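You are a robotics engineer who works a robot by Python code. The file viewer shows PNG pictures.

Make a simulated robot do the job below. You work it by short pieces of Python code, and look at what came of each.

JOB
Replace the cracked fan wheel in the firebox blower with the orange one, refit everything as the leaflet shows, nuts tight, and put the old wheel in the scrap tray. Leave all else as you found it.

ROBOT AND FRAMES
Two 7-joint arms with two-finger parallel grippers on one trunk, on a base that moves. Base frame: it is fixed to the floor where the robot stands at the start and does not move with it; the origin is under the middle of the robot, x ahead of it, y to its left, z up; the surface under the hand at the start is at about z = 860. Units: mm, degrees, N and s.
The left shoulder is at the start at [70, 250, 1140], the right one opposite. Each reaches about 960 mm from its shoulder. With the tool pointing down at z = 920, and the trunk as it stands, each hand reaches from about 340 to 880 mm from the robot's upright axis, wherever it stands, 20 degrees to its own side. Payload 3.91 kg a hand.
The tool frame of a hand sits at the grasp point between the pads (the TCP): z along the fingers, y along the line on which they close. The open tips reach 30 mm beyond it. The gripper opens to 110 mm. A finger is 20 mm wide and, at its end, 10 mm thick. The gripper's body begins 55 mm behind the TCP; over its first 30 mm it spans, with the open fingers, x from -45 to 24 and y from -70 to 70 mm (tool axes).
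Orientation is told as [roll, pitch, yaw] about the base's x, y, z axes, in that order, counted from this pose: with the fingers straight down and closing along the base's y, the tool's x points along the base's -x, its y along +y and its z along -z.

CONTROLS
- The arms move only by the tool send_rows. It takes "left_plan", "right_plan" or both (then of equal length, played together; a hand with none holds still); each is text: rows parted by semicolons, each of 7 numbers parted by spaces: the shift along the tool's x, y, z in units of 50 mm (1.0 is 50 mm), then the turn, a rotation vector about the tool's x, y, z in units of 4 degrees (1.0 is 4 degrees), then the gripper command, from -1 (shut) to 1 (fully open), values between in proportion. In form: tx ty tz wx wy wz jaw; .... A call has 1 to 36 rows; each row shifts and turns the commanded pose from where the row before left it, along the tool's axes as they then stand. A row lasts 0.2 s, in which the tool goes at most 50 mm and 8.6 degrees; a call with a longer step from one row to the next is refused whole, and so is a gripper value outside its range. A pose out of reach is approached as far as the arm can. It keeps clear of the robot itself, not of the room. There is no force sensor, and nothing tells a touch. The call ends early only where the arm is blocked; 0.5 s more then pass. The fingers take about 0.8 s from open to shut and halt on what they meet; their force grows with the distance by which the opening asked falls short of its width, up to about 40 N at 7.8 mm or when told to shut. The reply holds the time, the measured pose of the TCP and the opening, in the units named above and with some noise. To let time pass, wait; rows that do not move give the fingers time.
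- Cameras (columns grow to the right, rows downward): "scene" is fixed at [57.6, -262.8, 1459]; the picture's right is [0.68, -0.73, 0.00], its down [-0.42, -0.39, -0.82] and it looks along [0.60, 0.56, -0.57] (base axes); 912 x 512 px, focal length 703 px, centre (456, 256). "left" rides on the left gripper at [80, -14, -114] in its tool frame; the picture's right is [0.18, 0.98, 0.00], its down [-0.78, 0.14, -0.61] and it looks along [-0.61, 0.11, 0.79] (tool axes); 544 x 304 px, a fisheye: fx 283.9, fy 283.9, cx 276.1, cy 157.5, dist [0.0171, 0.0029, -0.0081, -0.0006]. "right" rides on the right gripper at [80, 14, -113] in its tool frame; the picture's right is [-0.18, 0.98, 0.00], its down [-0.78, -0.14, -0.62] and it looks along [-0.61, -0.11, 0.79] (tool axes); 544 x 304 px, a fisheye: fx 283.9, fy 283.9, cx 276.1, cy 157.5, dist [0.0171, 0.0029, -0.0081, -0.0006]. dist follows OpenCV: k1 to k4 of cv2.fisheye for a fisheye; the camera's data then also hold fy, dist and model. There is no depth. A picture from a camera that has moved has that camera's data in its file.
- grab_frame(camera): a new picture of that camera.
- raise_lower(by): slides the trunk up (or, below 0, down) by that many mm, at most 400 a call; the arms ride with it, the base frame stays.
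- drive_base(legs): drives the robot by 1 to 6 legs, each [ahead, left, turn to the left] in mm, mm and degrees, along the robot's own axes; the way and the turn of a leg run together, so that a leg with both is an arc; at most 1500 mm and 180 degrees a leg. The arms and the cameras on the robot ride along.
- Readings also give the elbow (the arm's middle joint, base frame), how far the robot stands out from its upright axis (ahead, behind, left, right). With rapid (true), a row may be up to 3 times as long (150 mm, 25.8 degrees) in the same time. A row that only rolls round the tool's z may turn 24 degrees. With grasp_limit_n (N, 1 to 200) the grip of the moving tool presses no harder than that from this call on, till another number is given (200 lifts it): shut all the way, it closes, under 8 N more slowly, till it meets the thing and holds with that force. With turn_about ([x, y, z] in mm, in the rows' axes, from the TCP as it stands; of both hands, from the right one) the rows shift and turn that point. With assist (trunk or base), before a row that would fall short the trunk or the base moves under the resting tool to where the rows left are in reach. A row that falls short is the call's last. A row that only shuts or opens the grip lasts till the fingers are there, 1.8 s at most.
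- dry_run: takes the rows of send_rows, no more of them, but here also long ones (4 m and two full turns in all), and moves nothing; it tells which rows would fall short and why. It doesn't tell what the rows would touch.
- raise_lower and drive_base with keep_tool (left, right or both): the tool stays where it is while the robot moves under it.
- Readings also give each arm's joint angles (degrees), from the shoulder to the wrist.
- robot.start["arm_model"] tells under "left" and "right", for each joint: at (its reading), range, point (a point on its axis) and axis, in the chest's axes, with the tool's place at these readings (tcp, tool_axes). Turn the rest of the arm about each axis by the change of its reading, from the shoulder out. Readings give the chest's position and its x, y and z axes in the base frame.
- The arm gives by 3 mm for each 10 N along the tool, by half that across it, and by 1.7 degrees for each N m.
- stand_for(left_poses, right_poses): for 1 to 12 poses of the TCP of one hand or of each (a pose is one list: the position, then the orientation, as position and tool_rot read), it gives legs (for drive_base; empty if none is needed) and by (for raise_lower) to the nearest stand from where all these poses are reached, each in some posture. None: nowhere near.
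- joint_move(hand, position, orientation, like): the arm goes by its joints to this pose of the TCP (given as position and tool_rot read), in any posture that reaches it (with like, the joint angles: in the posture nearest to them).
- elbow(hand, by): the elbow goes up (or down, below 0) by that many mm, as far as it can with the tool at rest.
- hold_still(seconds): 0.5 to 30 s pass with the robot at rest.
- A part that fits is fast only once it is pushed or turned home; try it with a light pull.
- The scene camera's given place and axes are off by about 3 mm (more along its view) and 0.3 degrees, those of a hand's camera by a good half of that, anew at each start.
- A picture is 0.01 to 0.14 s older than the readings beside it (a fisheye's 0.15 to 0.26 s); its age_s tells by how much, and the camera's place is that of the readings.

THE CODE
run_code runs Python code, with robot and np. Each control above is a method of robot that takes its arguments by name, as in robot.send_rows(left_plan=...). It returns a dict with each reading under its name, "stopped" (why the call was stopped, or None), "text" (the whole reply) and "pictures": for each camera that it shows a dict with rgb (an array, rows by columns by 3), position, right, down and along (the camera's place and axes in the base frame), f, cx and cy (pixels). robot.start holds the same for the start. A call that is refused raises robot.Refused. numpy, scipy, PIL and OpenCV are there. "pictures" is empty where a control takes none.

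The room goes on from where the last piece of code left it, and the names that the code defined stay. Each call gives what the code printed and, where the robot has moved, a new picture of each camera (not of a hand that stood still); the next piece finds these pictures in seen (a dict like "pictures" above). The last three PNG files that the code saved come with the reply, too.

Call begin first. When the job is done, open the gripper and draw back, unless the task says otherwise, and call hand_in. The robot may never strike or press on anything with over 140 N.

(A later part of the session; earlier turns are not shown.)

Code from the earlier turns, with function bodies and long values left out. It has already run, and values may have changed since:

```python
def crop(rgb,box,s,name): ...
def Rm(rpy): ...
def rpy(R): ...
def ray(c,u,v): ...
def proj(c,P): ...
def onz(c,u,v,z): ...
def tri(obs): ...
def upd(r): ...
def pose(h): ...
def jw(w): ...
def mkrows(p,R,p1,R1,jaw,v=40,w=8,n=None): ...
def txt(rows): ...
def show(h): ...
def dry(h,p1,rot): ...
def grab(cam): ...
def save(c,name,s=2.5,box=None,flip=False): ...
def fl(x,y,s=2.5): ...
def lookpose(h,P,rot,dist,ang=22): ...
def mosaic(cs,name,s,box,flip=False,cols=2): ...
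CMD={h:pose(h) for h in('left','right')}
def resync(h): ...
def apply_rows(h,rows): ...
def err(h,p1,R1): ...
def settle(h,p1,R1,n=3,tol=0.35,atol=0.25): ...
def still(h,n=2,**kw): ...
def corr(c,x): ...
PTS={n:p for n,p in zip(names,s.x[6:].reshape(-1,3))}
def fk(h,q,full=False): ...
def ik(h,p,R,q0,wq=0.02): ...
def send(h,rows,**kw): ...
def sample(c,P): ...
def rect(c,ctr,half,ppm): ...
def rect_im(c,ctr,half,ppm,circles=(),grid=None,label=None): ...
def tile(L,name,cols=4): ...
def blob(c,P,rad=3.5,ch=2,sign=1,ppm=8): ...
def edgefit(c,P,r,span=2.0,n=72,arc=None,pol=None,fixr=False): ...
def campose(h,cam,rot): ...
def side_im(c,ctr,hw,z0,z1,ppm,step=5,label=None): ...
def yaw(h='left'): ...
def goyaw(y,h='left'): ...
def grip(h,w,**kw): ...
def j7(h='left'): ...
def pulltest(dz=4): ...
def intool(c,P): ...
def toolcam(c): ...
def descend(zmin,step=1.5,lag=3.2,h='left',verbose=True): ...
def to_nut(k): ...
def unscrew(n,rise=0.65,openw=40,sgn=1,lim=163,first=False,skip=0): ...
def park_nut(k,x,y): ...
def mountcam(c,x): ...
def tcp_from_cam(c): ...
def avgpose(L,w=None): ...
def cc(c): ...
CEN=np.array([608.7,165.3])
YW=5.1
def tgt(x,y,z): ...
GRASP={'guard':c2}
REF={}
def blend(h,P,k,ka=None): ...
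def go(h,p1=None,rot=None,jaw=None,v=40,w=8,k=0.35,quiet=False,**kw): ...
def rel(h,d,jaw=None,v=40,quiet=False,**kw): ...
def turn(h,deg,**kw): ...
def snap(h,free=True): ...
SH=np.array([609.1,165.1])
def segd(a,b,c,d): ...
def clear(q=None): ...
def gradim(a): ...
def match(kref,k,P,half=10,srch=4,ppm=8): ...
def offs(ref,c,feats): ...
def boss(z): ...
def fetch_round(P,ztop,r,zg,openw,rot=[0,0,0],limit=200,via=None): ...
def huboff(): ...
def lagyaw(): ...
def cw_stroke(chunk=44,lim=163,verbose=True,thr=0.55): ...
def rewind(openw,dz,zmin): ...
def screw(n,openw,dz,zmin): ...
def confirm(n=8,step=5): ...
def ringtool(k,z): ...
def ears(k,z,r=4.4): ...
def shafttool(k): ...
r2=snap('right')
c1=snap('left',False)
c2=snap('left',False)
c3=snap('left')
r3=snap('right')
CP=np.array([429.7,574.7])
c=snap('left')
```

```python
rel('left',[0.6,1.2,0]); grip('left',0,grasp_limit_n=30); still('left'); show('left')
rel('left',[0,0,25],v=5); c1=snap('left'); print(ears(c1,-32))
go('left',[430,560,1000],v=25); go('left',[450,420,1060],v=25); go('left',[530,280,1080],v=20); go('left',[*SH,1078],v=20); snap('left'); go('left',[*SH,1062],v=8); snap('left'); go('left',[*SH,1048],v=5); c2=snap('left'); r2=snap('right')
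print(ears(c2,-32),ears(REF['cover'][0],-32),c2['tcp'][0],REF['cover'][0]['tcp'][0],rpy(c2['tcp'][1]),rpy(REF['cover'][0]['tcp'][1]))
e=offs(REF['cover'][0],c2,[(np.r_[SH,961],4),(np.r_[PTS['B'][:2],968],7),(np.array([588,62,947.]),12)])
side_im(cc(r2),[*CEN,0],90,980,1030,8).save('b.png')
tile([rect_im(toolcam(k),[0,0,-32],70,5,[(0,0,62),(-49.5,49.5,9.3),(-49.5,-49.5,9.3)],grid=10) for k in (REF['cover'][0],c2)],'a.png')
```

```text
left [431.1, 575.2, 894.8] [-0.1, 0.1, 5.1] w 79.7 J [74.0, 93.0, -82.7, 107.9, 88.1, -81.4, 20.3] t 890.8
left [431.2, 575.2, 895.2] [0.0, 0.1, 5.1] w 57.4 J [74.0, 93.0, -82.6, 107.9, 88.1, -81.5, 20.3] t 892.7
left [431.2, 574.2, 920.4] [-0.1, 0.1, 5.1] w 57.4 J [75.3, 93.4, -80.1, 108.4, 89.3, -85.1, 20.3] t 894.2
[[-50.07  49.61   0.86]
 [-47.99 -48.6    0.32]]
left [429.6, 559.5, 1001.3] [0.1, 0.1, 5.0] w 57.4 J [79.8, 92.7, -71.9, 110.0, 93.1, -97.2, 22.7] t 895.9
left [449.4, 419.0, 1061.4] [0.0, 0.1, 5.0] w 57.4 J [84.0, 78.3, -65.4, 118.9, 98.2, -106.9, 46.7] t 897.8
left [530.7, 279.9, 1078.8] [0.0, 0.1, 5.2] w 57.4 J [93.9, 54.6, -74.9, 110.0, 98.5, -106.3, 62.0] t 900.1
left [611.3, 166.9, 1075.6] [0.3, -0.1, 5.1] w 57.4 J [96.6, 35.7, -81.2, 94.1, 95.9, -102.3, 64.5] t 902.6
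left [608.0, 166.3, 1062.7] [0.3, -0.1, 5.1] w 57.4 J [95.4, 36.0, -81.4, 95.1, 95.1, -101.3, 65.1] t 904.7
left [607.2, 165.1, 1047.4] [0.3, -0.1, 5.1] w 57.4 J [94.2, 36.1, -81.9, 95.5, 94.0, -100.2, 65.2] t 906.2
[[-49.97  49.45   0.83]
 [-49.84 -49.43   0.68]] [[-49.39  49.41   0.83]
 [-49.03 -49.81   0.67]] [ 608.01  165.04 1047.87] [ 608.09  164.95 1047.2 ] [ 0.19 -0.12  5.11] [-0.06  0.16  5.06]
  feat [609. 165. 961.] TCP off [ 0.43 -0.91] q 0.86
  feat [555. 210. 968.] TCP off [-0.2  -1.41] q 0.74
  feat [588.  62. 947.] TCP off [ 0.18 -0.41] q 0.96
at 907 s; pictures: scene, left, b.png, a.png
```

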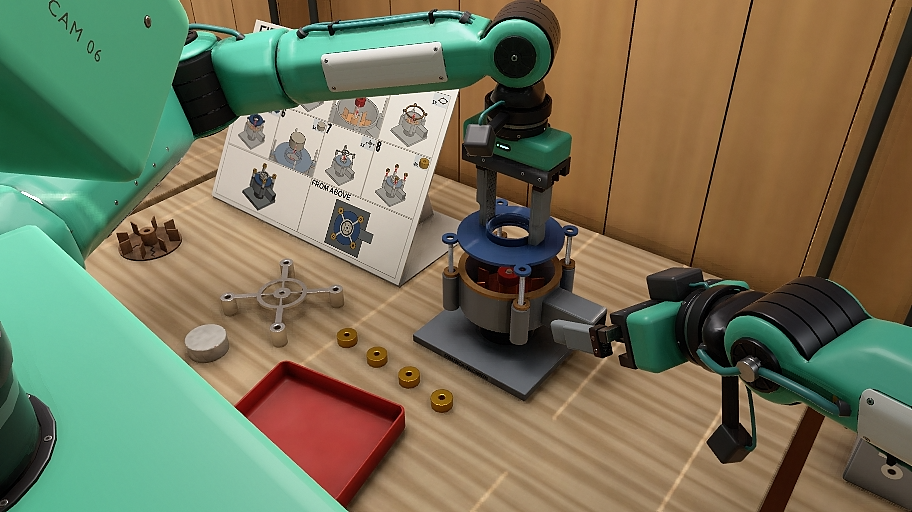

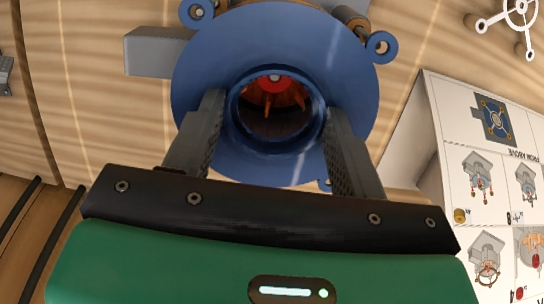

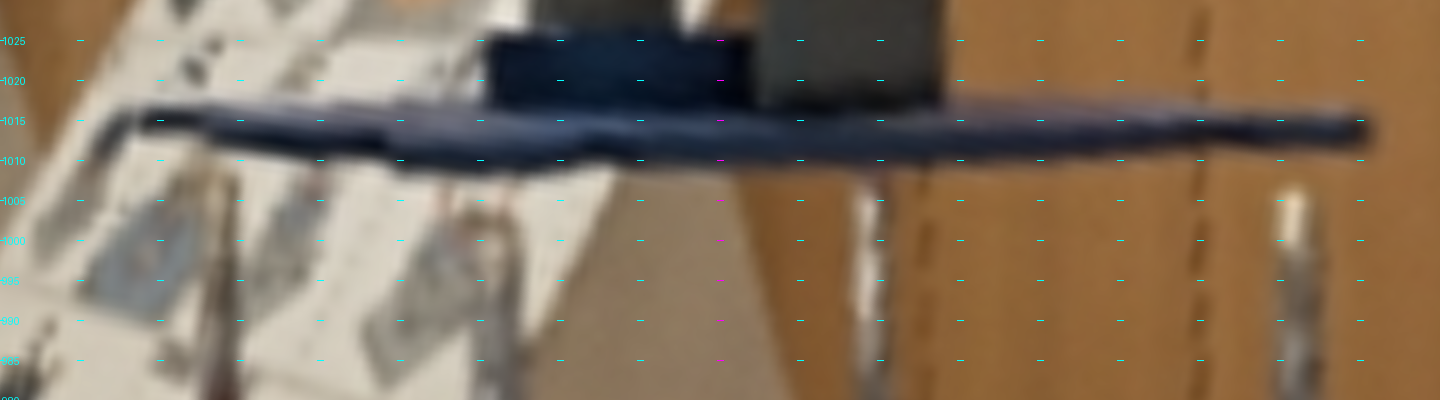

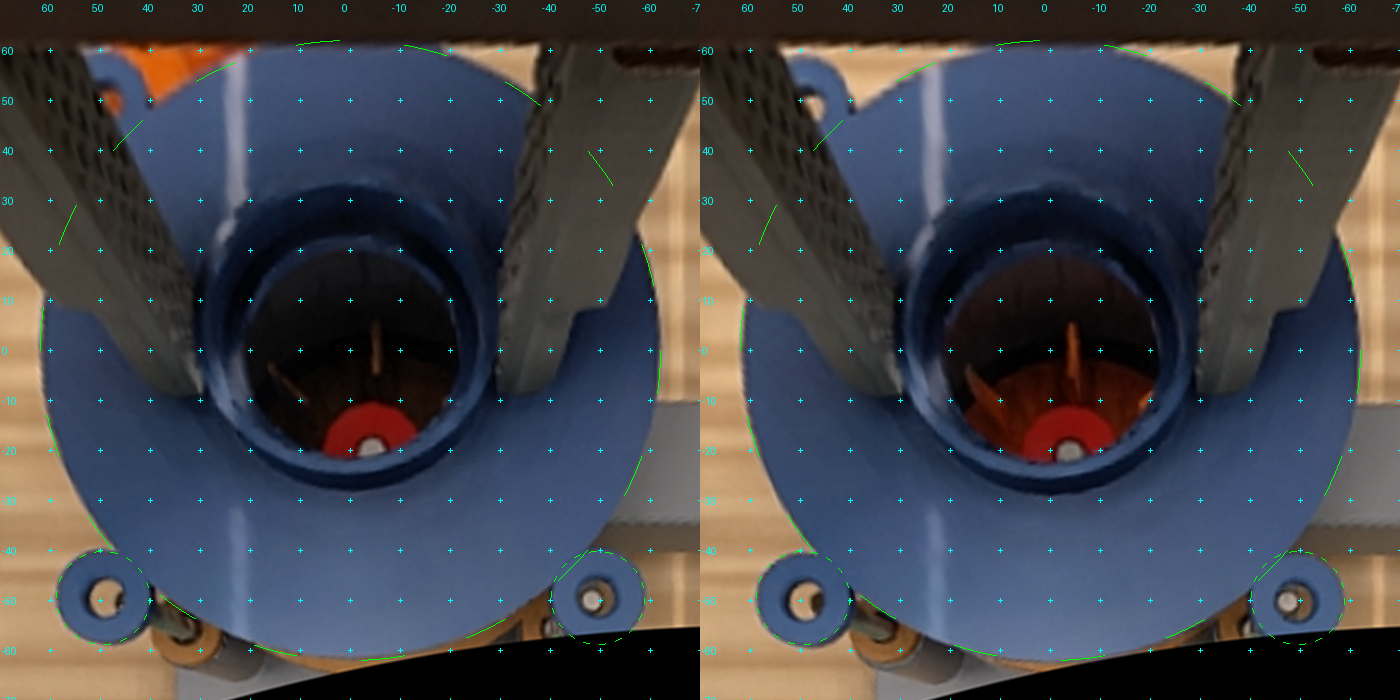

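```python
rel('left',[1.3,0.1,-2.5],v=2); c1=snap('left'); P,q=blob(toolcam(c1),[-49.3,-49.5,1007.7-c1['tcp'][0][2]],rad=3); print(P,q,ears(c1,-32),c1['tcp'][0])
t,z=descend(1031,step=1.5,lag=2.6); c2=snap('left',False)
if not t:
    rel('left',[0,0,1010-CMD['left'][0][2]],v=3); t,z=descend(995); show('left')
r2=snap('right'); c3=snap('left',False)
side_im(cc(r2),[*CEN,0],90,940,1020,7).save('b.png')
tile([rect_im(toolcam(k),[0,0,-32],70,4,[(0,0,62),(-49.5,49.5,9.3),(-49.5,-49.5,9.3)],grid=10) for k in (c1,c2,c3)],'a.png')
```

```text
left [609.4, 163.9, 1045.9] [0.3, -0.1, 5.1] w 57.4 J [94.0, 36.0, -81.9, 95.3, 93.8, -100.1, 64.9] t 908.1
[-50.26 -49.8  -38.13] 122.90999999999985 [[-49.96  49.46   0.83]
 [-47.99 -48.81   0.28]] [ 609.45  165.09 1045.83]
no touch [[1045.6, 1045.9], [1044.1, 1045.1], [1042.6, 1043.0], [1041.1, 1043.1], [1039.6, 1040.3], [1038.1, 1038.2], [1036.6, 1036.5], [1035.1, 1034.9], [1033.6, 1034.4], [1032.1, 1031.9]]
left [610.1, 165.0, 1011.2] [0.3, -0.2, 5.1] w 57.4 J [90.9, 36.4, -82.9, 96.2, 91.2, -97.6, 65.0] t 918.3
touch [[1010.0, 1011.2], [1008.5, 1008.0], [1007.0, 1006.5], [1005.5, 1004.6], [1004.0, 1003.8], [1002.5, 1003.4], [1001.0, 1003.1], [999.5, 1003.0]]
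left [610.7, 165.6, 1003.0] [0.0, 0.0, 5.2] w 57.4 J [90.2, 36.6, -83.0, 96.1, 90.6, -96.9, 64.8] t 924.1
at 925 s; pictures: scene, left, b.png, a.png
```

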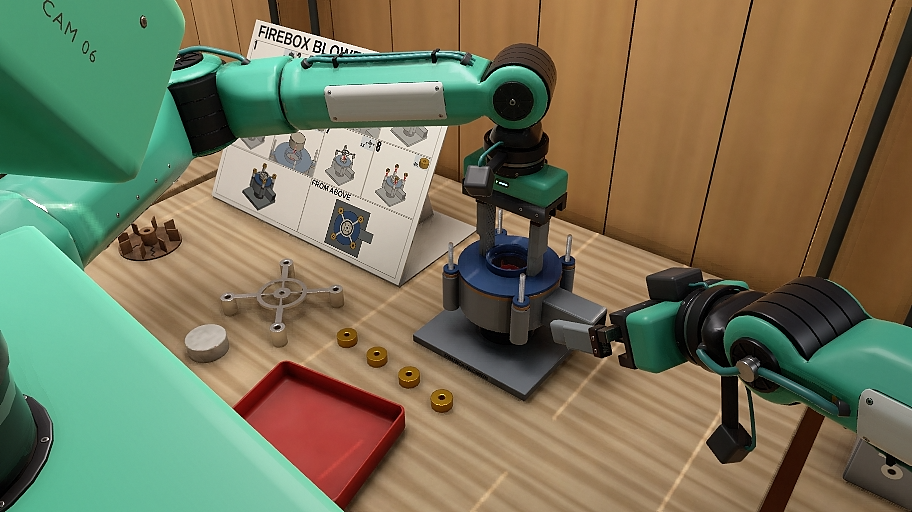

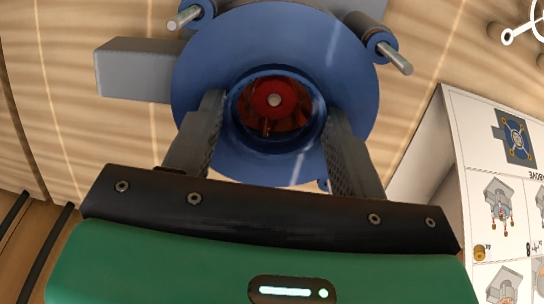

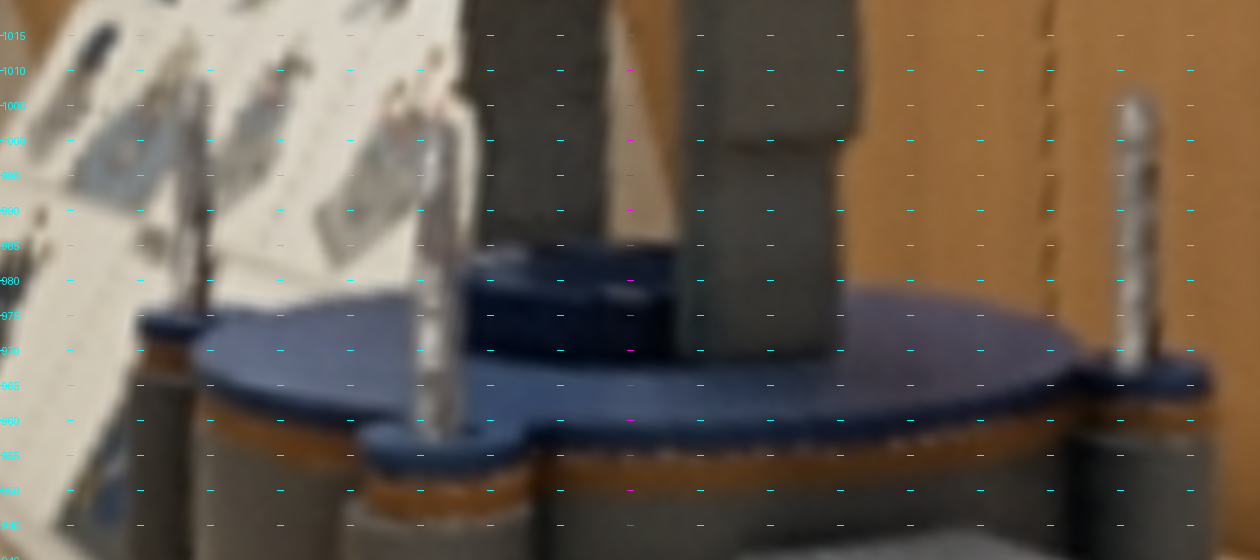

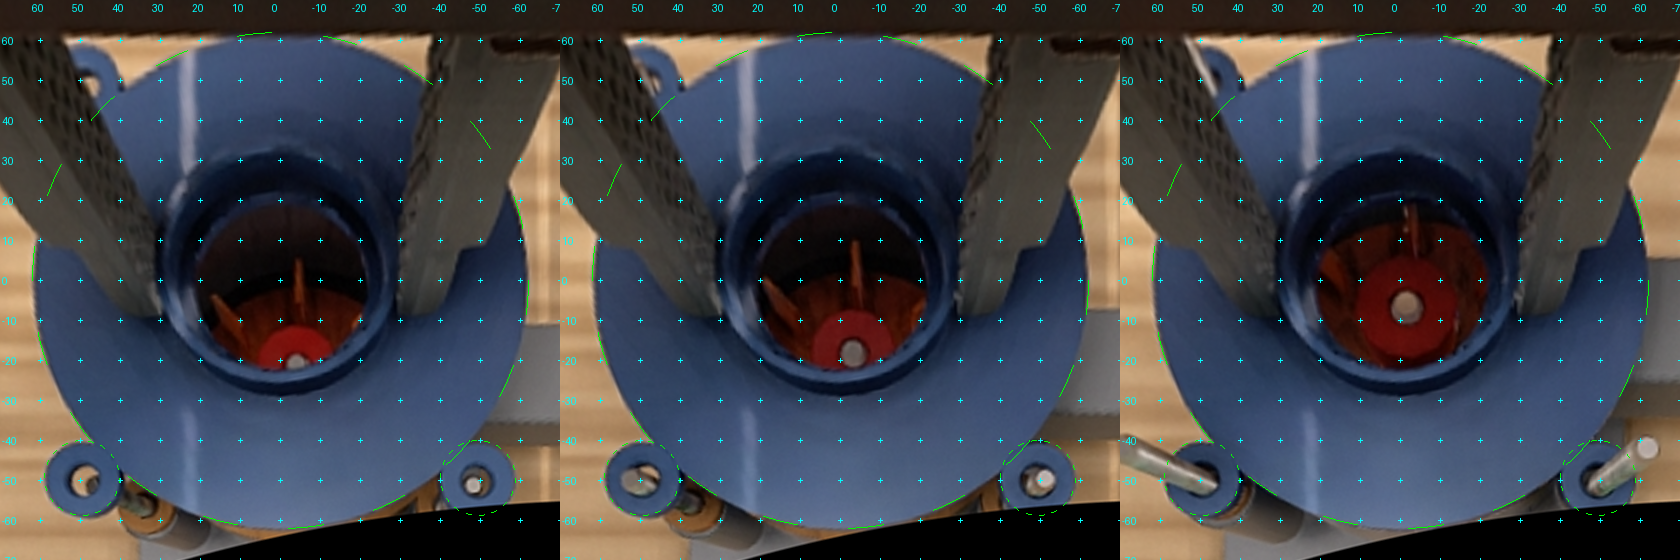

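```python
rel('left',[0,0,3]); grip('left',80); still('left'); rel('left',[0,0,28],v=7); cC=snap('left')
for arc in ((100,260),(-70,70)): print(edgefit(cc(cC),[*SH,981.5],25.5,2,arc=arc))
print(edgefit(cc(cC),[*SH,971.5],61.8,2,arc=(150,210),fixr=True),edgefit(cc(cC),[*SH,971.5],61.8,2,arc=(-30,30),fixr=True),cC['tcp'][0])
c,H=fetch_round([332.5,420,0],881.5,24.5,903,72,rot=[0,0,YW],limit=15)
print(edgefit(toolcam(REF['filter'][0]),[0,0,-21.5],24.5,2.2,arc=(-75,75),fixr=True))
tile([rect_im(cc(cC),[*SH,981.5],45,6,[(*SH,25.5)],grid=10)]+[rect_im(toolcam(k),[0,0,-21.5],45,6,[(0,0,24.5)],grid=10) for k in (REF['filter'][0],c)],'a.png')
```

```text
left [610.7, 165.6, 1003.0] [0.0, 0.0, 5.2] w 57.4 J [90.2, 36.6, -83.0, 96.3, 90.6, -96.9, 64.9] t 925.5
left [611.1, 165.0, 1030.2] [0.0, 0.1, 5.2] w 80.4 J [92.0, 36.1, -81.6, 95.6, 92.3, -99.3, 64.9] t 928.0
(array([608.85, 165.75, 981.5 ]), np.float64(25.376336513216422), 0.7083333333333334)
(array([609.05, 166.01, 981.5 ]), np.float64(25.517385298407074), 0.8888888888888888)
(array([610.83, 169.05, 971.5 ]), 61.8, 0.5694444444444444) (array([610.1, 166.6, 971.5]), 61.8, 0.8611111111111112) [ 610.41  165.32 1030.36]
 seen (array([332.54, 419.07, 881.5 ]), 24.5, 0.7916666666666666) [333.07 418.76 943.  ]
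 seen (array([331.99, 419.78, 881.5 ]), 24.5, 0.6666666666666666) [332.54 419.41 922.92]
 in tool (array([ -0.26,   0.14, -21.5 ]), 24.5, 0.8611111111111112) [332.6  419.86 902.88]
left [332.7, 419.2, 902.8] [-0.2, 0.1, 5.1] w 47.7 J [73.8, 96.6, -84.0, 138.1, 83.8, -81.8, 47.2] t 940.8
 held (array([  0.26,  -0.47, -21.5 ]), 24.5, 0.7916666666666666)
(array([ -0.07,  -0.39, -21.5 ]), 24.5, 0.9027777777777778)
at 942 s; pictures: scene, left, a.png
```

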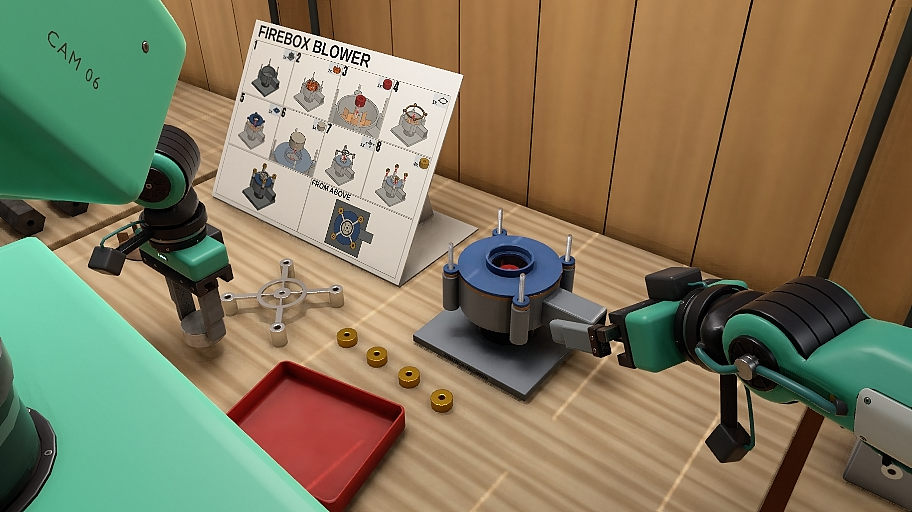

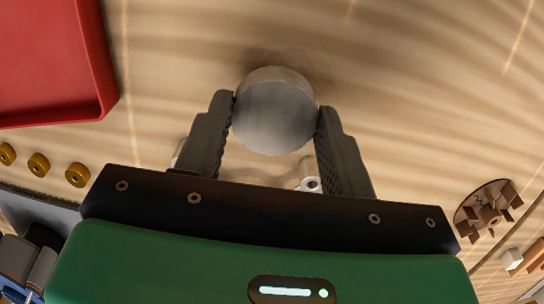

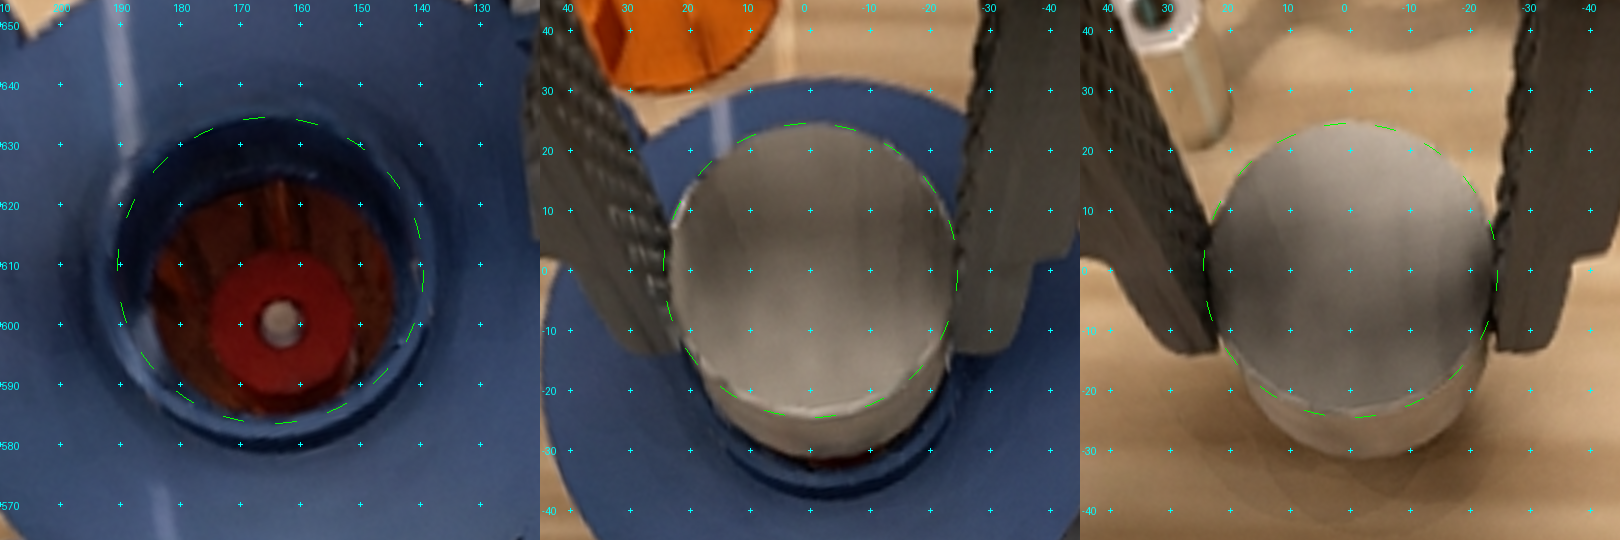

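```python
rel('left',[0,0,60],v=20); go('left',[420,380,1072],v=30); go('left',[540,240,1078],v=30); FC=np.array([609.2,166.0]); go('left',[*FC,1070],v=25); snap('left'); go('left',[*FC,1048],v=10); snap('left'); go('left',[*FC,1031],v=6); c2=snap('left')
ref=REF['filter'][0]
CF=[(np.r_[PTS['B'][:2],971.5],11),(np.array([551,160,971.5]),12),(np.array([581,163,981.5]),5),(np.array([600,104,971.5]),8)]
e=offs(ref,c2,CF); print(c2['tcp'][0],ref['tcp'][0],GRASP['filter']['tcp'][0])
def collar(k):
    return edgefit(toolcam(k),[0,0,981.5-k['tcp'][0][2]],25.5,2,arc=(150,215),fixr=True),edgefit(toolcam(k),[0,0,971.5-k['tcp'][0][2]],61.8,2.5,arc=(75,120),fixr=True)
print(collar(ref),collar(c2))
tile([rect_im(toolcam(k),[-15,0,981.5-k['tcp'][0][2]],55,7,[(0,0,25.5)],grid=10) for k in (ref,c2)],'a.png')
```

```text
left [332.1, 420.5, 988.6] [-0.2, 0.1, 5.1] w 47.7 J [80.3, 97.2, -72.3, 138.3, 96.9, -94.2, 46.7] t 943.5
left [418.9, 380.2, 1072.8] [0.1, 0.0, 5.1] w 47.7 J [88.6, 77.6, -67.4, 125.8, 102.2, -107.2, 55.1] t 945.1
left [539.9, 238.8, 1076.6] [0.2, 0.0, 5.1] w 47.7 J [96.4, 49.4, -78.8, 108.7, 99.0, -104.0, 65.8] t 947.1
left [609.2, 163.2, 1070.1] [0.4, 0.1, 5.2] w 47.7 J [95.5, 35.1, -80.0, 94.0, 95.2, -102.9, 64.9] t 948.7
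left [609.3, 165.7, 1048.4] [0.4, 0.1, 5.2] w 47.7 J [95.3, 35.9, -82.2, 94.9, 95.0, -100.7, 64.8] t 950.2
left [609.1, 166.2, 1031.2] [-0.1, -0.2, 5.0] w 47.7 J [93.8, 36.4, -82.4, 95.7, 93.7, -99.1, 64.8] t 951.8
  feat [555. 210. 972.] TCP off [1.39 0.52] q 0.76
  feat [551. 160. 972.] TCP off [ 0.64 -2.73] q 0.98
  feat [581. 163. 982.] TCP off [ 0.76 -0.23] q 0.93
  feat [600. 104. 972.] TCP off [1.26 0.65] q 0.87
[ 609.27  166.37 1030.78] [ 608.13  165.97 1030.6 ] [ 608.53  165.74 1014.81]
((array([ -2.03,  -0.15, -49.1 ]), 25.5, 1.0), (array([  1.46,   0.03, -59.1 ]), 61.8, 1.0)) ((array([ -0.35,  -0.9 , -49.28]), 25.5, 0.7777777777777778), (array([  0.48,  -0.45, -59.28]), 61.8, 1.0))
at 952 s; pictures: scene, left, a.png
```

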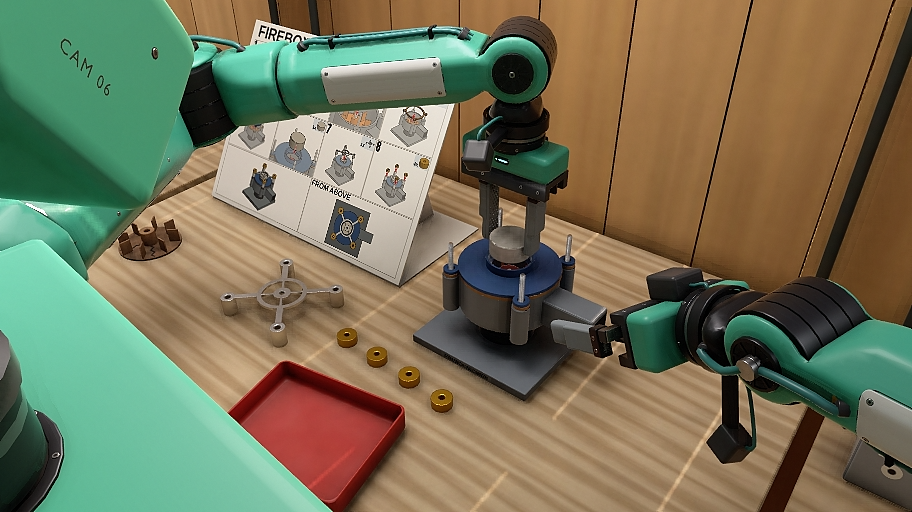

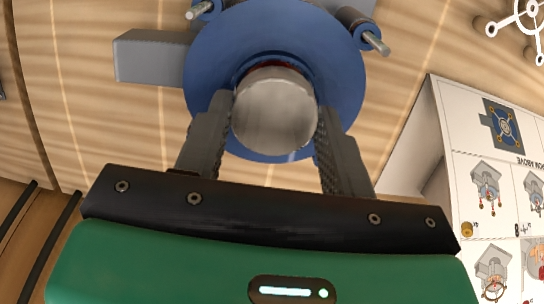

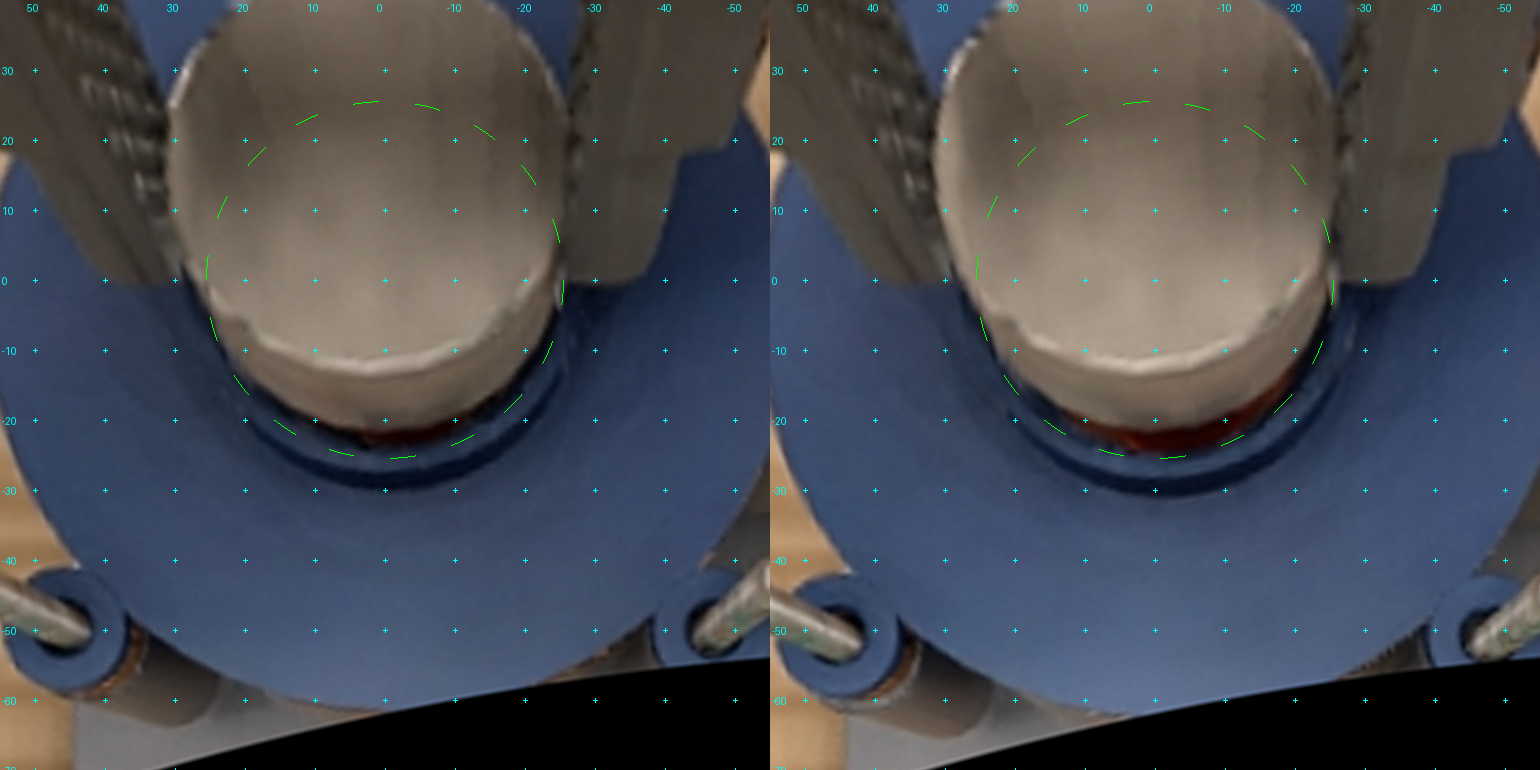

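```python
t,z=descend(1008,step=1.5,lag=2.6); show('left'); r2=snap('right'); c3=snap('left',False)
side_im(cc(r2),[*CEN,0],60,950,1020,7).save('b.png')
```

```text
touch [[1030.9, 1031.2], [1029.4, 1031.2], [1027.9, 1027.4], [1026.4, 1026.9], [1024.9, 1024.0], [1023.4, 1022.9], [1021.9, 1021.3], [1020.4, 1020.6], [1018.9, 1019.4], [1017.4, 1017.7], [1015.9, 1016.4], [1014.4, 1014.4], [1012.9, 1014.2], [1011.4, 1014.2], [1009.9, 1014.2]]
left [609.0, 165.8, 1014.2] [-0.1, -0.4, 5.1] w 47.7 J [92.3, 36.6, -82.9, 96.1, 92.2, -97.9, 64.8] t 963.4
at 964 s; pictures: scene, left, b.png
```

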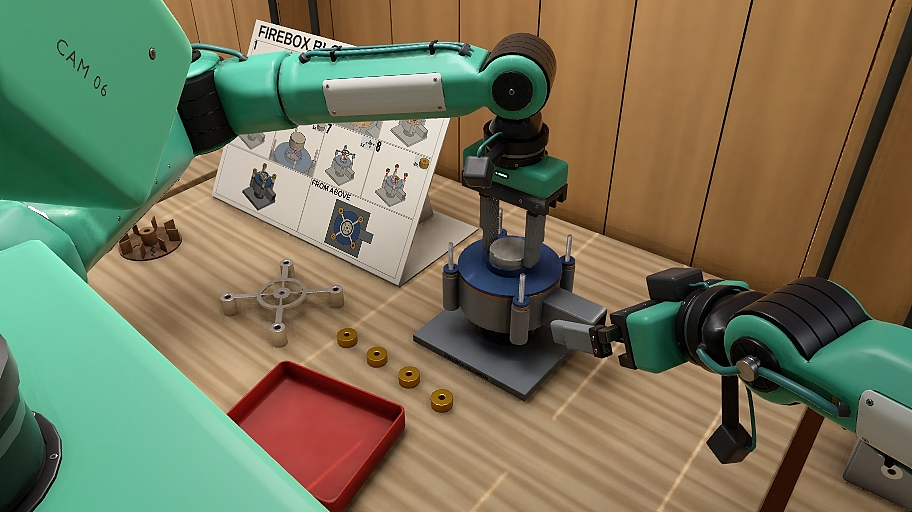

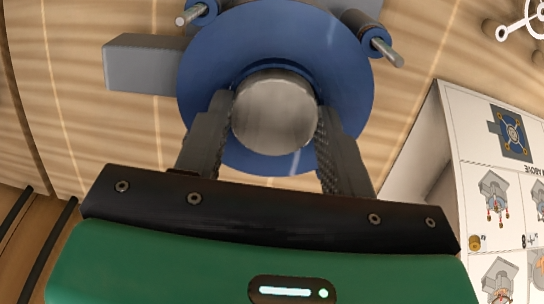

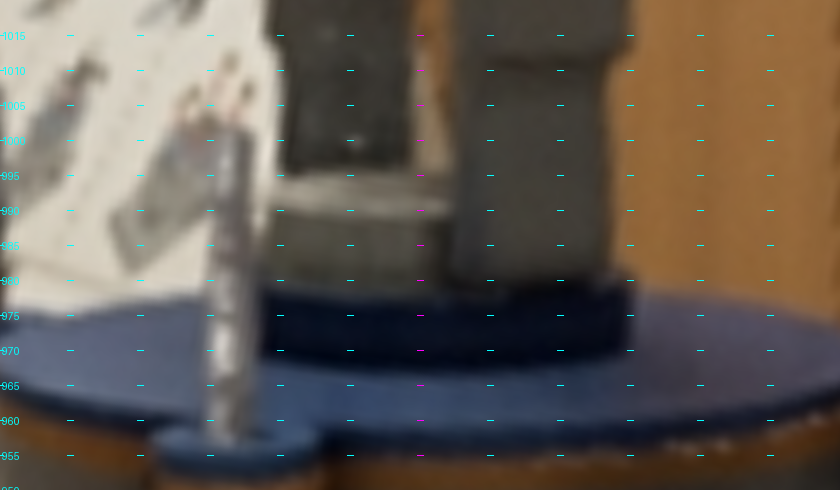

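```python
rel('left',[0,0,3.5]); grip('left',86); still('left'); rel('left',[0,0,28],v=7); rF=snap('right')
go('left',[*SH,1072],[0,0,YW],v=20); go('left',[480,330,1072]); GP=np.array([448.,420]); go('left',[*GP,1000])
for z in (955,930):
    go('left',[*GP,z],v=20); c=snap('left'); E=edgefit(cc(c),[*GP,885.5],33,2.5,fixr=True); print(E,c['tcp'][0])
GP=E[0][:2]; go('left',[*GP,904.5],v=5); c=snap('left')
def gring(k,z=-19): return edgefit(toolcam(k),[0,0,z],33,2.2,arc=(-60,60),fixr=True),edgefit(toolcam(k),[0,0,z],3.6,2)
print(gring(c,885.5-c['tcp'][0][2]),gring(REF['guard'][0]),c['tcp'][0]); print(ears(c,885.5-c['tcp'][0][2]),ears(REF['guard'][0],-19))
tile([rect_im(toolcam(k),[0,0,-19],70,5,[(0,0,33),(-49.5,49.5,9.3),(-49.5,-49.5,9.3)],grid=10) for k in (REF['guard'][0],c)],'a.png'); side_im(cc(rF),[*CEN,0],90,940,1020,7).save('b.png')
```

```text
left [609.0, 165.8, 1014.2] [-0.2, -0.3, 5.1] w 47.7 J [92.3, 36.6, -82.8, 96.1, 92.3, -98.0, 64.9] t 964.9
left [609.1, 166.3, 1042.5] [-0.2, -0.3, 5.1] w 85.9 J [94.2, 36.2, -81.4, 95.4, 94.0, -100.3, 64.8] t 967.4
left [608.8, 164.3, 1070.8] [-0.1, -0.1, 5.0] w 85.9 J [97.3, 35.5, -81.2, 93.9, 96.7, -102.3, 64.6] t 968.8
left [479.6, 331.0, 1071.0] [-0.2, -0.2, 4.9] w 85.9 J [95.7, 65.8, -76.4, 118.1, 100.9, -105.0, 59.0] t 970.5
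left [449.3, 421.7, 998.0] [-0.1, -0.1, 5.0] w 85.9 J [87.2, 81.0, -78.5, 120.9, 94.1, -97.5, 45.3] t 971.6
left [448.4, 420.8, 954.5] [0.0, 0.1, 5.0] w 85.9 J [82.6, 81.5, -80.7, 121.6, 90.2, -92.2, 45.1] t 972.6
(array([447.73, 419.48, 885.5 ]), 33, 0.6805555555555556) [448.07 420.25 954.37]
left [447.6, 421.1, 931.1] [0.0, 0.1, 5.1] w 85.9 J [80.2, 81.5, -81.9, 121.5, 88.0, -89.3, 45.0] t 973.9
(array([447.28, 418.52, 885.5 ]), 33, 0.6111111111111112) [448.17 420.85 931.29]
left [446.7, 417.6, 903.4] [0.0, 0.1, 5.1] w 85.9 J [77.4, 81.1, -83.3, 121.4, 85.4, -86.0, 45.5] t 975.8
((array([  0.05,   0.97, -19.08]), 33, 0.7638888888888888), (array([ -0.03,   0.92, -19.08]), np.float64(3.323932430620706), 0.8888888888888888)) ((array([ -1.61,  -0.13, -19.  ]), 33, 0.8055555555555556), (array([ -1.99,  -0.55, -19.  ]), np.float64(3.5537292679541728), 0.7638888888888888)) [447.14 418.12 904.58]
[[-49.22  50.42   1.  ]
 [-49.23 -47.98   0.69]] [[-50.19  49.49   0.93]
 [-50.29 -48.81   0.58]]
at 976 s; pictures: scene, left, a.png, b.png
```

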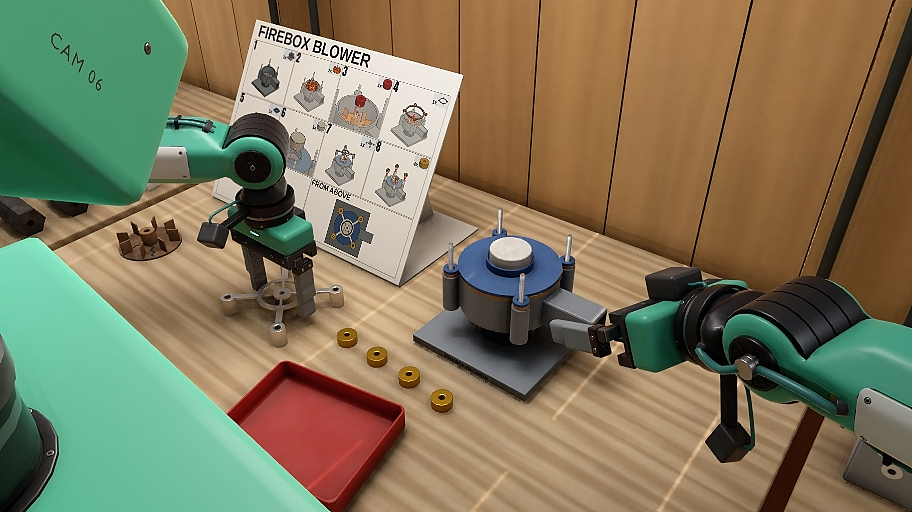

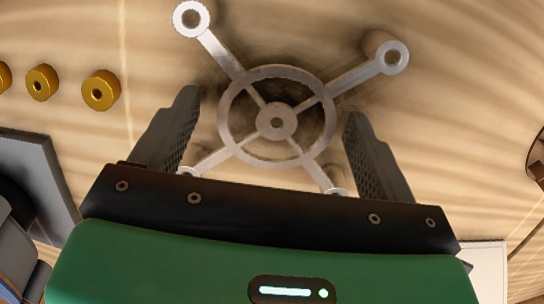

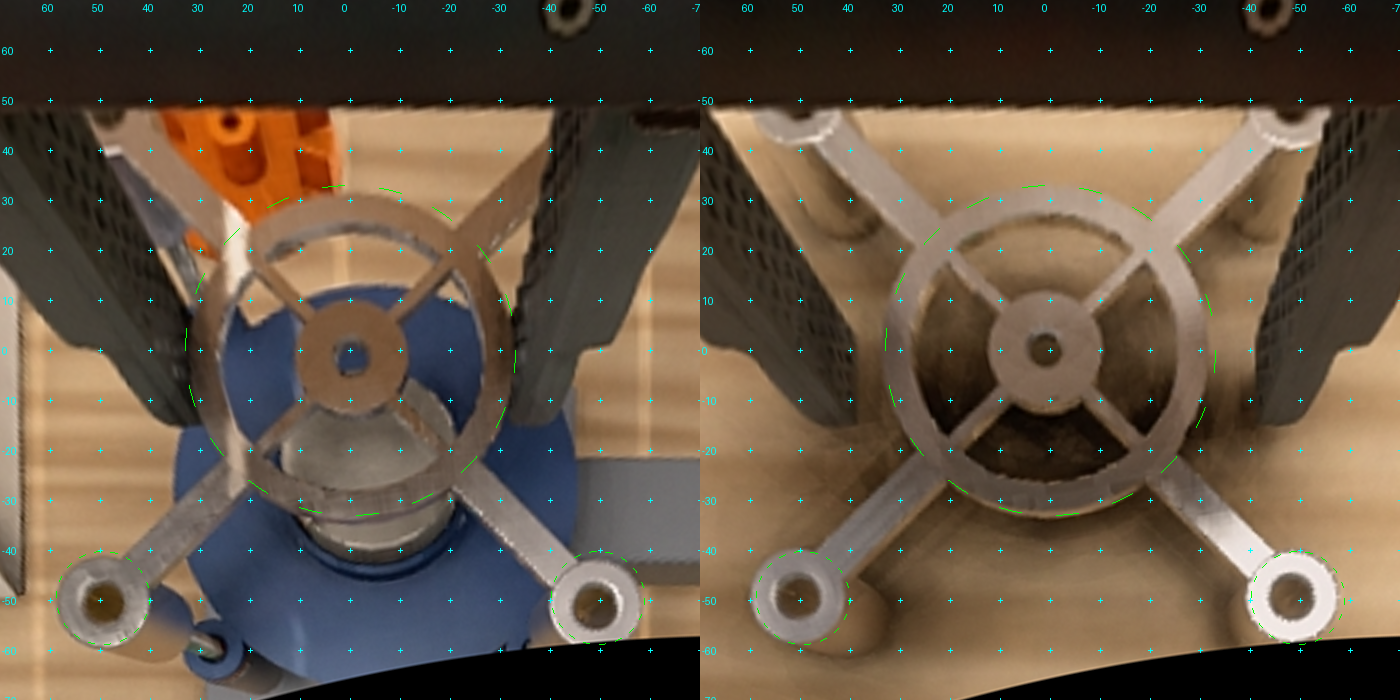

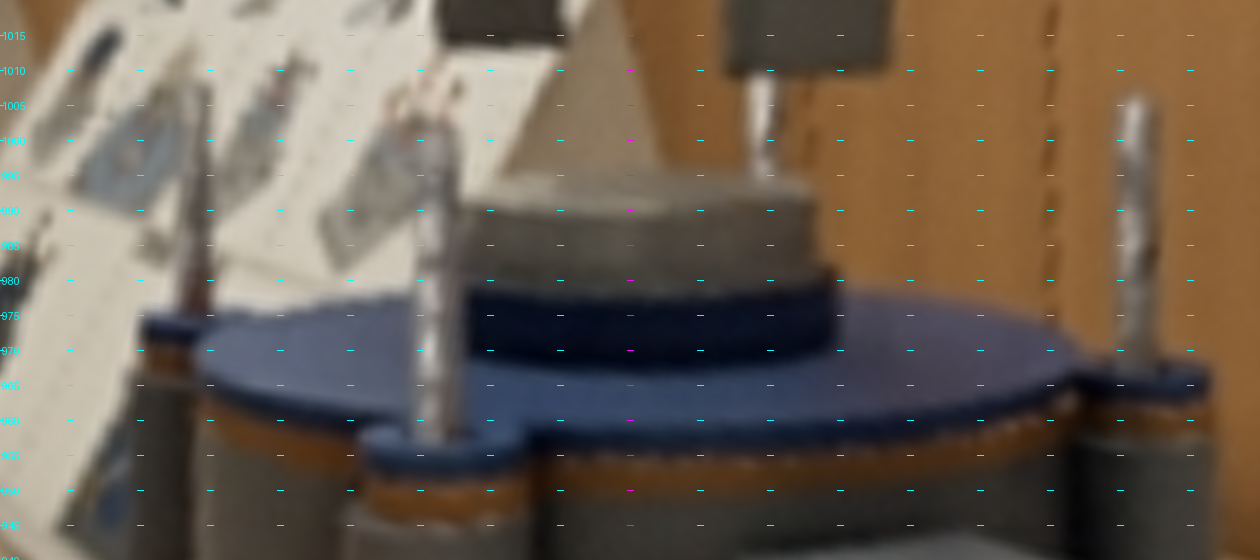

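```python
rel('left',[0,1.4,0.3]); grip('left',0,grasp_limit_n=25); still('left'); show('left')
rel('left',[0,0,25],v=5); c1=snap('left'); print(gring(c1),ears(c1,-19))
go('left',[450,420,1070],v=25); go('left',[530,280,1090],v=20); go('left',[*SH,1088],v=20); snap('left'); go('left',[*SH,1073],v=8); snap('left'); go('left',[*SH,1060],v=5); c2=snap('left'); r2=snap('right')
ref=REF['guard'][0]
print(gring(c2),ears(c2,-19),c2['tcp'][0],ref['tcp'][0],rpy(c2['tcp'][1]),rpy(ref['tcp'][1]))
e=offs(ref,c2,[(np.r_[PTS['B'][:2],990],4),(np.array([588,62,947.]),12),(np.array([590,165,993.]),8)])
print(edgefit(toolcam(c2),[0,0,971.5-c2['tcp'][0][2]],61.8,2.5,arc=(60,110),fixr=True),edgefit(toolcam(c2),[0,0,971.5-c2['tcp'][0][2]],61.8,2.5,arc=(250,300),fixr=True))
tile([side_im(cc(k),[*CEN,0],90,985,1050,7) for k in (REF['guard'][1],r2)],'b.png',1)
tile([rect_im(toolcam(k),[0,0,-19],70,5,[(0,0,33),(-49.5,49.5,9.3),(-49.5,-49.5,9.3)],grid=10) for k in (ref,c2)],'a.png')
```

```text
left [448.5, 420.1, 905.9] [0.0, 0.1, 5.1] w 85.9 J [77.5, 81.2, -83.2, 121.3, 85.5, -86.1, 45.2] t 976.8
left [446.9, 419.5, 905.4] [0.1, 0.0, 5.1] w 65.2 J [77.4, 81.2, -83.2, 121.5, 85.2, -86.2, 45.5] t 978.5
left [446.0, 418.9, 930.7] [0.0, -0.1, 5.1] w 65.2 J [79.2, 81.5, -81.0, 122.0, 87.6, -89.3, 45.5] t 979.9
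((array([ -1.09,  -0.23, -19.  ]), 33, 0.7638888888888888), (array([ -0.33,  -0.57, -19.  ]), np.float64(3.708467067372036), 0.875)) [[-49.61  48.7    0.99]
 [-49.32 -49.02   0.72]]
left [447.8, 419.2, 1071.3] [0.0, 0.0, 5.0] w 65.2 J [91.1, 78.5, -71.3, 118.7, 99.8, -107.1, 46.7] t 982.1
left [530.7, 279.1, 1087.9] [0.1, 0.0, 5.1] w 65.2 J [97.2, 54.5, -77.0, 109.3, 100.3, -106.3, 61.8] t 984.4
left [610.3, 163.7, 1087.4] [0.0, 0.0, 5.1] w 65.2 J [100.2, 35.0, -82.7, 92.6, 98.9, -102.5, 64.2] t 986.3
left [609.5, 163.4, 1073.6] [0.0, 0.0, 5.1] w 65.2 J [98.9, 35.5, -83.0, 93.6, 97.9, -101.5, 64.5] t 987.6
left [610.1, 165.7, 1060.2] [0.1, 0.0, 5.1] w 65.2 J [97.8, 35.8, -83.4, 94.2, 97.0, -100.6, 64.5] t 989.2
((array([ -1.08,  -0.45, -19.  ]), 33, 0.7777777777777778), (array([ -1.03,  -0.42, -19.  ]), np.float64(3.49645588288429), 0.7222222222222222)) [[-49.65  49.1    0.92]
 [-49.31 -49.22   0.81]] [ 609.76  165.77 1060.14] [ 609.41  165.44 1059.71] [ 0.05 -0.02  5.12] [-0.01  0.21  5.41]
  feat [555. 210. 990.] TCP off [-0.53 -0.55] q 0.88
  feat [588.  62. 947.] TCP off [-0.03  0.07] q 0.92
  feat [590. 165. 993.] TCP off [-1.78 -0.43] q 0.84
(array([  0.06,   0.43, -88.64]), 61.8, 0.4722222222222222) (array([  0.15,   0.07, -88.64]), 61.8, 0.6111111111111112)
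at 990 s; pictures: scene, left, b.png, a.png
```

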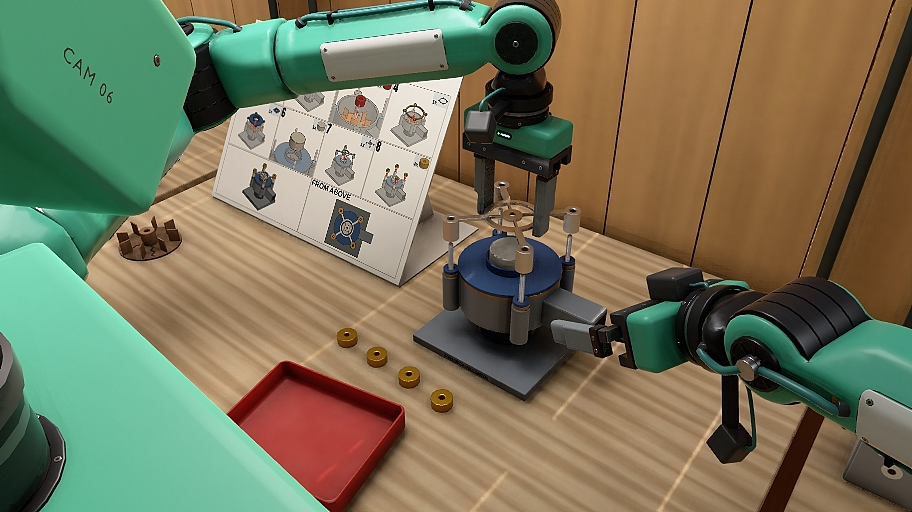

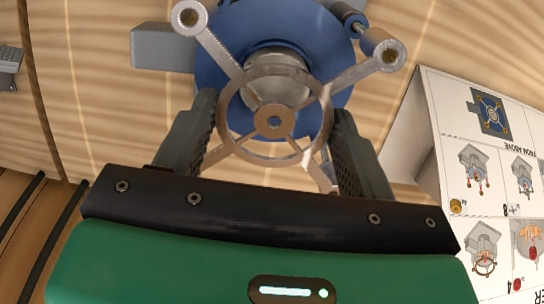

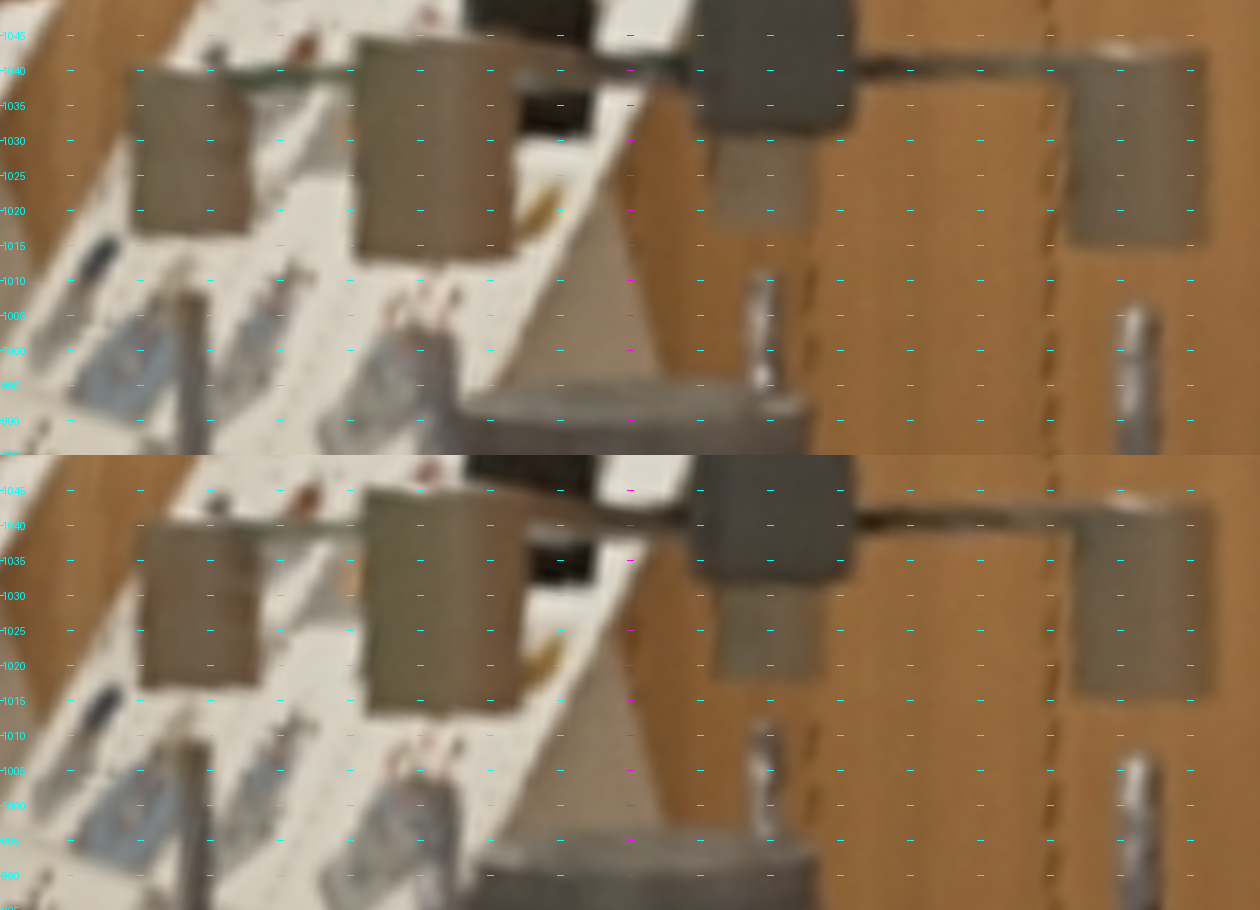

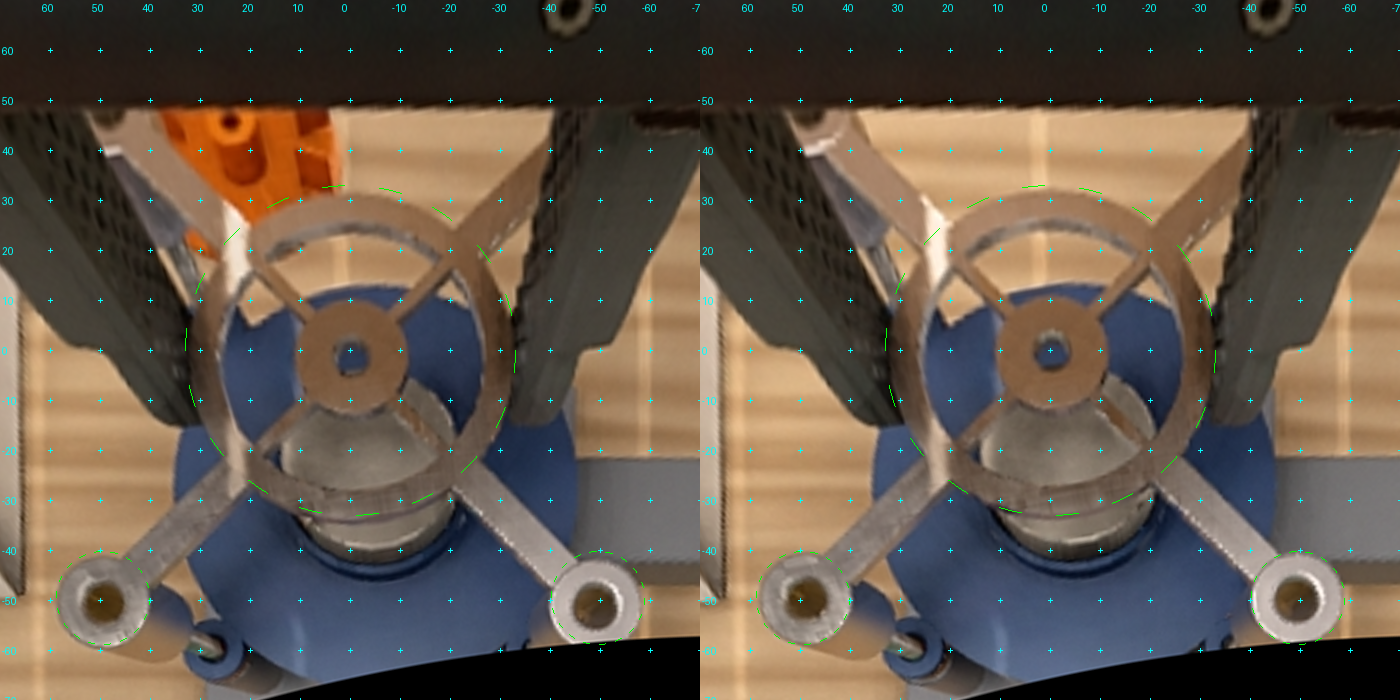

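```python
rel('left',[-0.5,0.3,-4],v=2)
t,z=descend(1042,step=1.5,lag=2.6); c2=snap('left',False); print(gring(c2),ears(c2,-19))
if not t:
    rel('left',[0,0,1023-CMD['left'][0][2]],v=3); t,z=descend(1008); show('left')
r2=snap('right'); c3=snap('left',False)
side_im(cc(r2),[*CEN,0],90,940,1020,7).save('b.png')
tile([rect_im(toolcam(k),[0,0,-19],70,5,[(-49.5,49.5,9.3),(-49.5,-49.5,9.3)],grid=10) for k in (c2,c3)],'a.png')
```

```text
left [609.2, 166.6, 1056.3] [0.0, -0.1, 5.1] w 65.2 J [97.7, 36.1, -84.2, 94.6, 96.9, -99.6, 64.4] t 991.2
no touch [[1056.1, 1056.3], [1054.6, 1054.9], [1053.1, 1052.9], [1051.6, 1052.5], [1050.1, 1050.4], [1048.6, 1049.6], [1047.1, 1047.0], [1045.6, 1045.6], [1044.1, 1043.2], [1042.6, 1042.1]]
((array([ -1.05,  -0.24, -19.  ]), 33, 0.7361111111111112), (array([ -1.12,  -0.59, -19.  ]), np.float64(3.4135971438144685), 0.7638888888888888)) [[-49.65  49.06   0.94]
 [-49.34 -49.27   0.83]]
left [607.9, 166.4, 1020.8] [0.1, 0.0, 5.1] w 65.2 J [94.8, 36.6, -85.1, 95.9, 94.5, -97.2, 64.8] t 1000.6
touch [[1023.0, 1020.8], [1021.5, 1021.4], [1020.0, 1019.5], [1018.5, 1016.5], [1017.0, 1017.3], [1015.5, 1017.3], [1014.0, 1017.3]]
left [608.4, 166.4, 1017.3] [0.1, 0.0, 5.1] w 65.2 J [94.3, 36.7, -85.2, 96.0, 94.0, -96.8, 64.7] t 1005.9
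at 1007 s; pictures: scene, left, b.png, a.png
```

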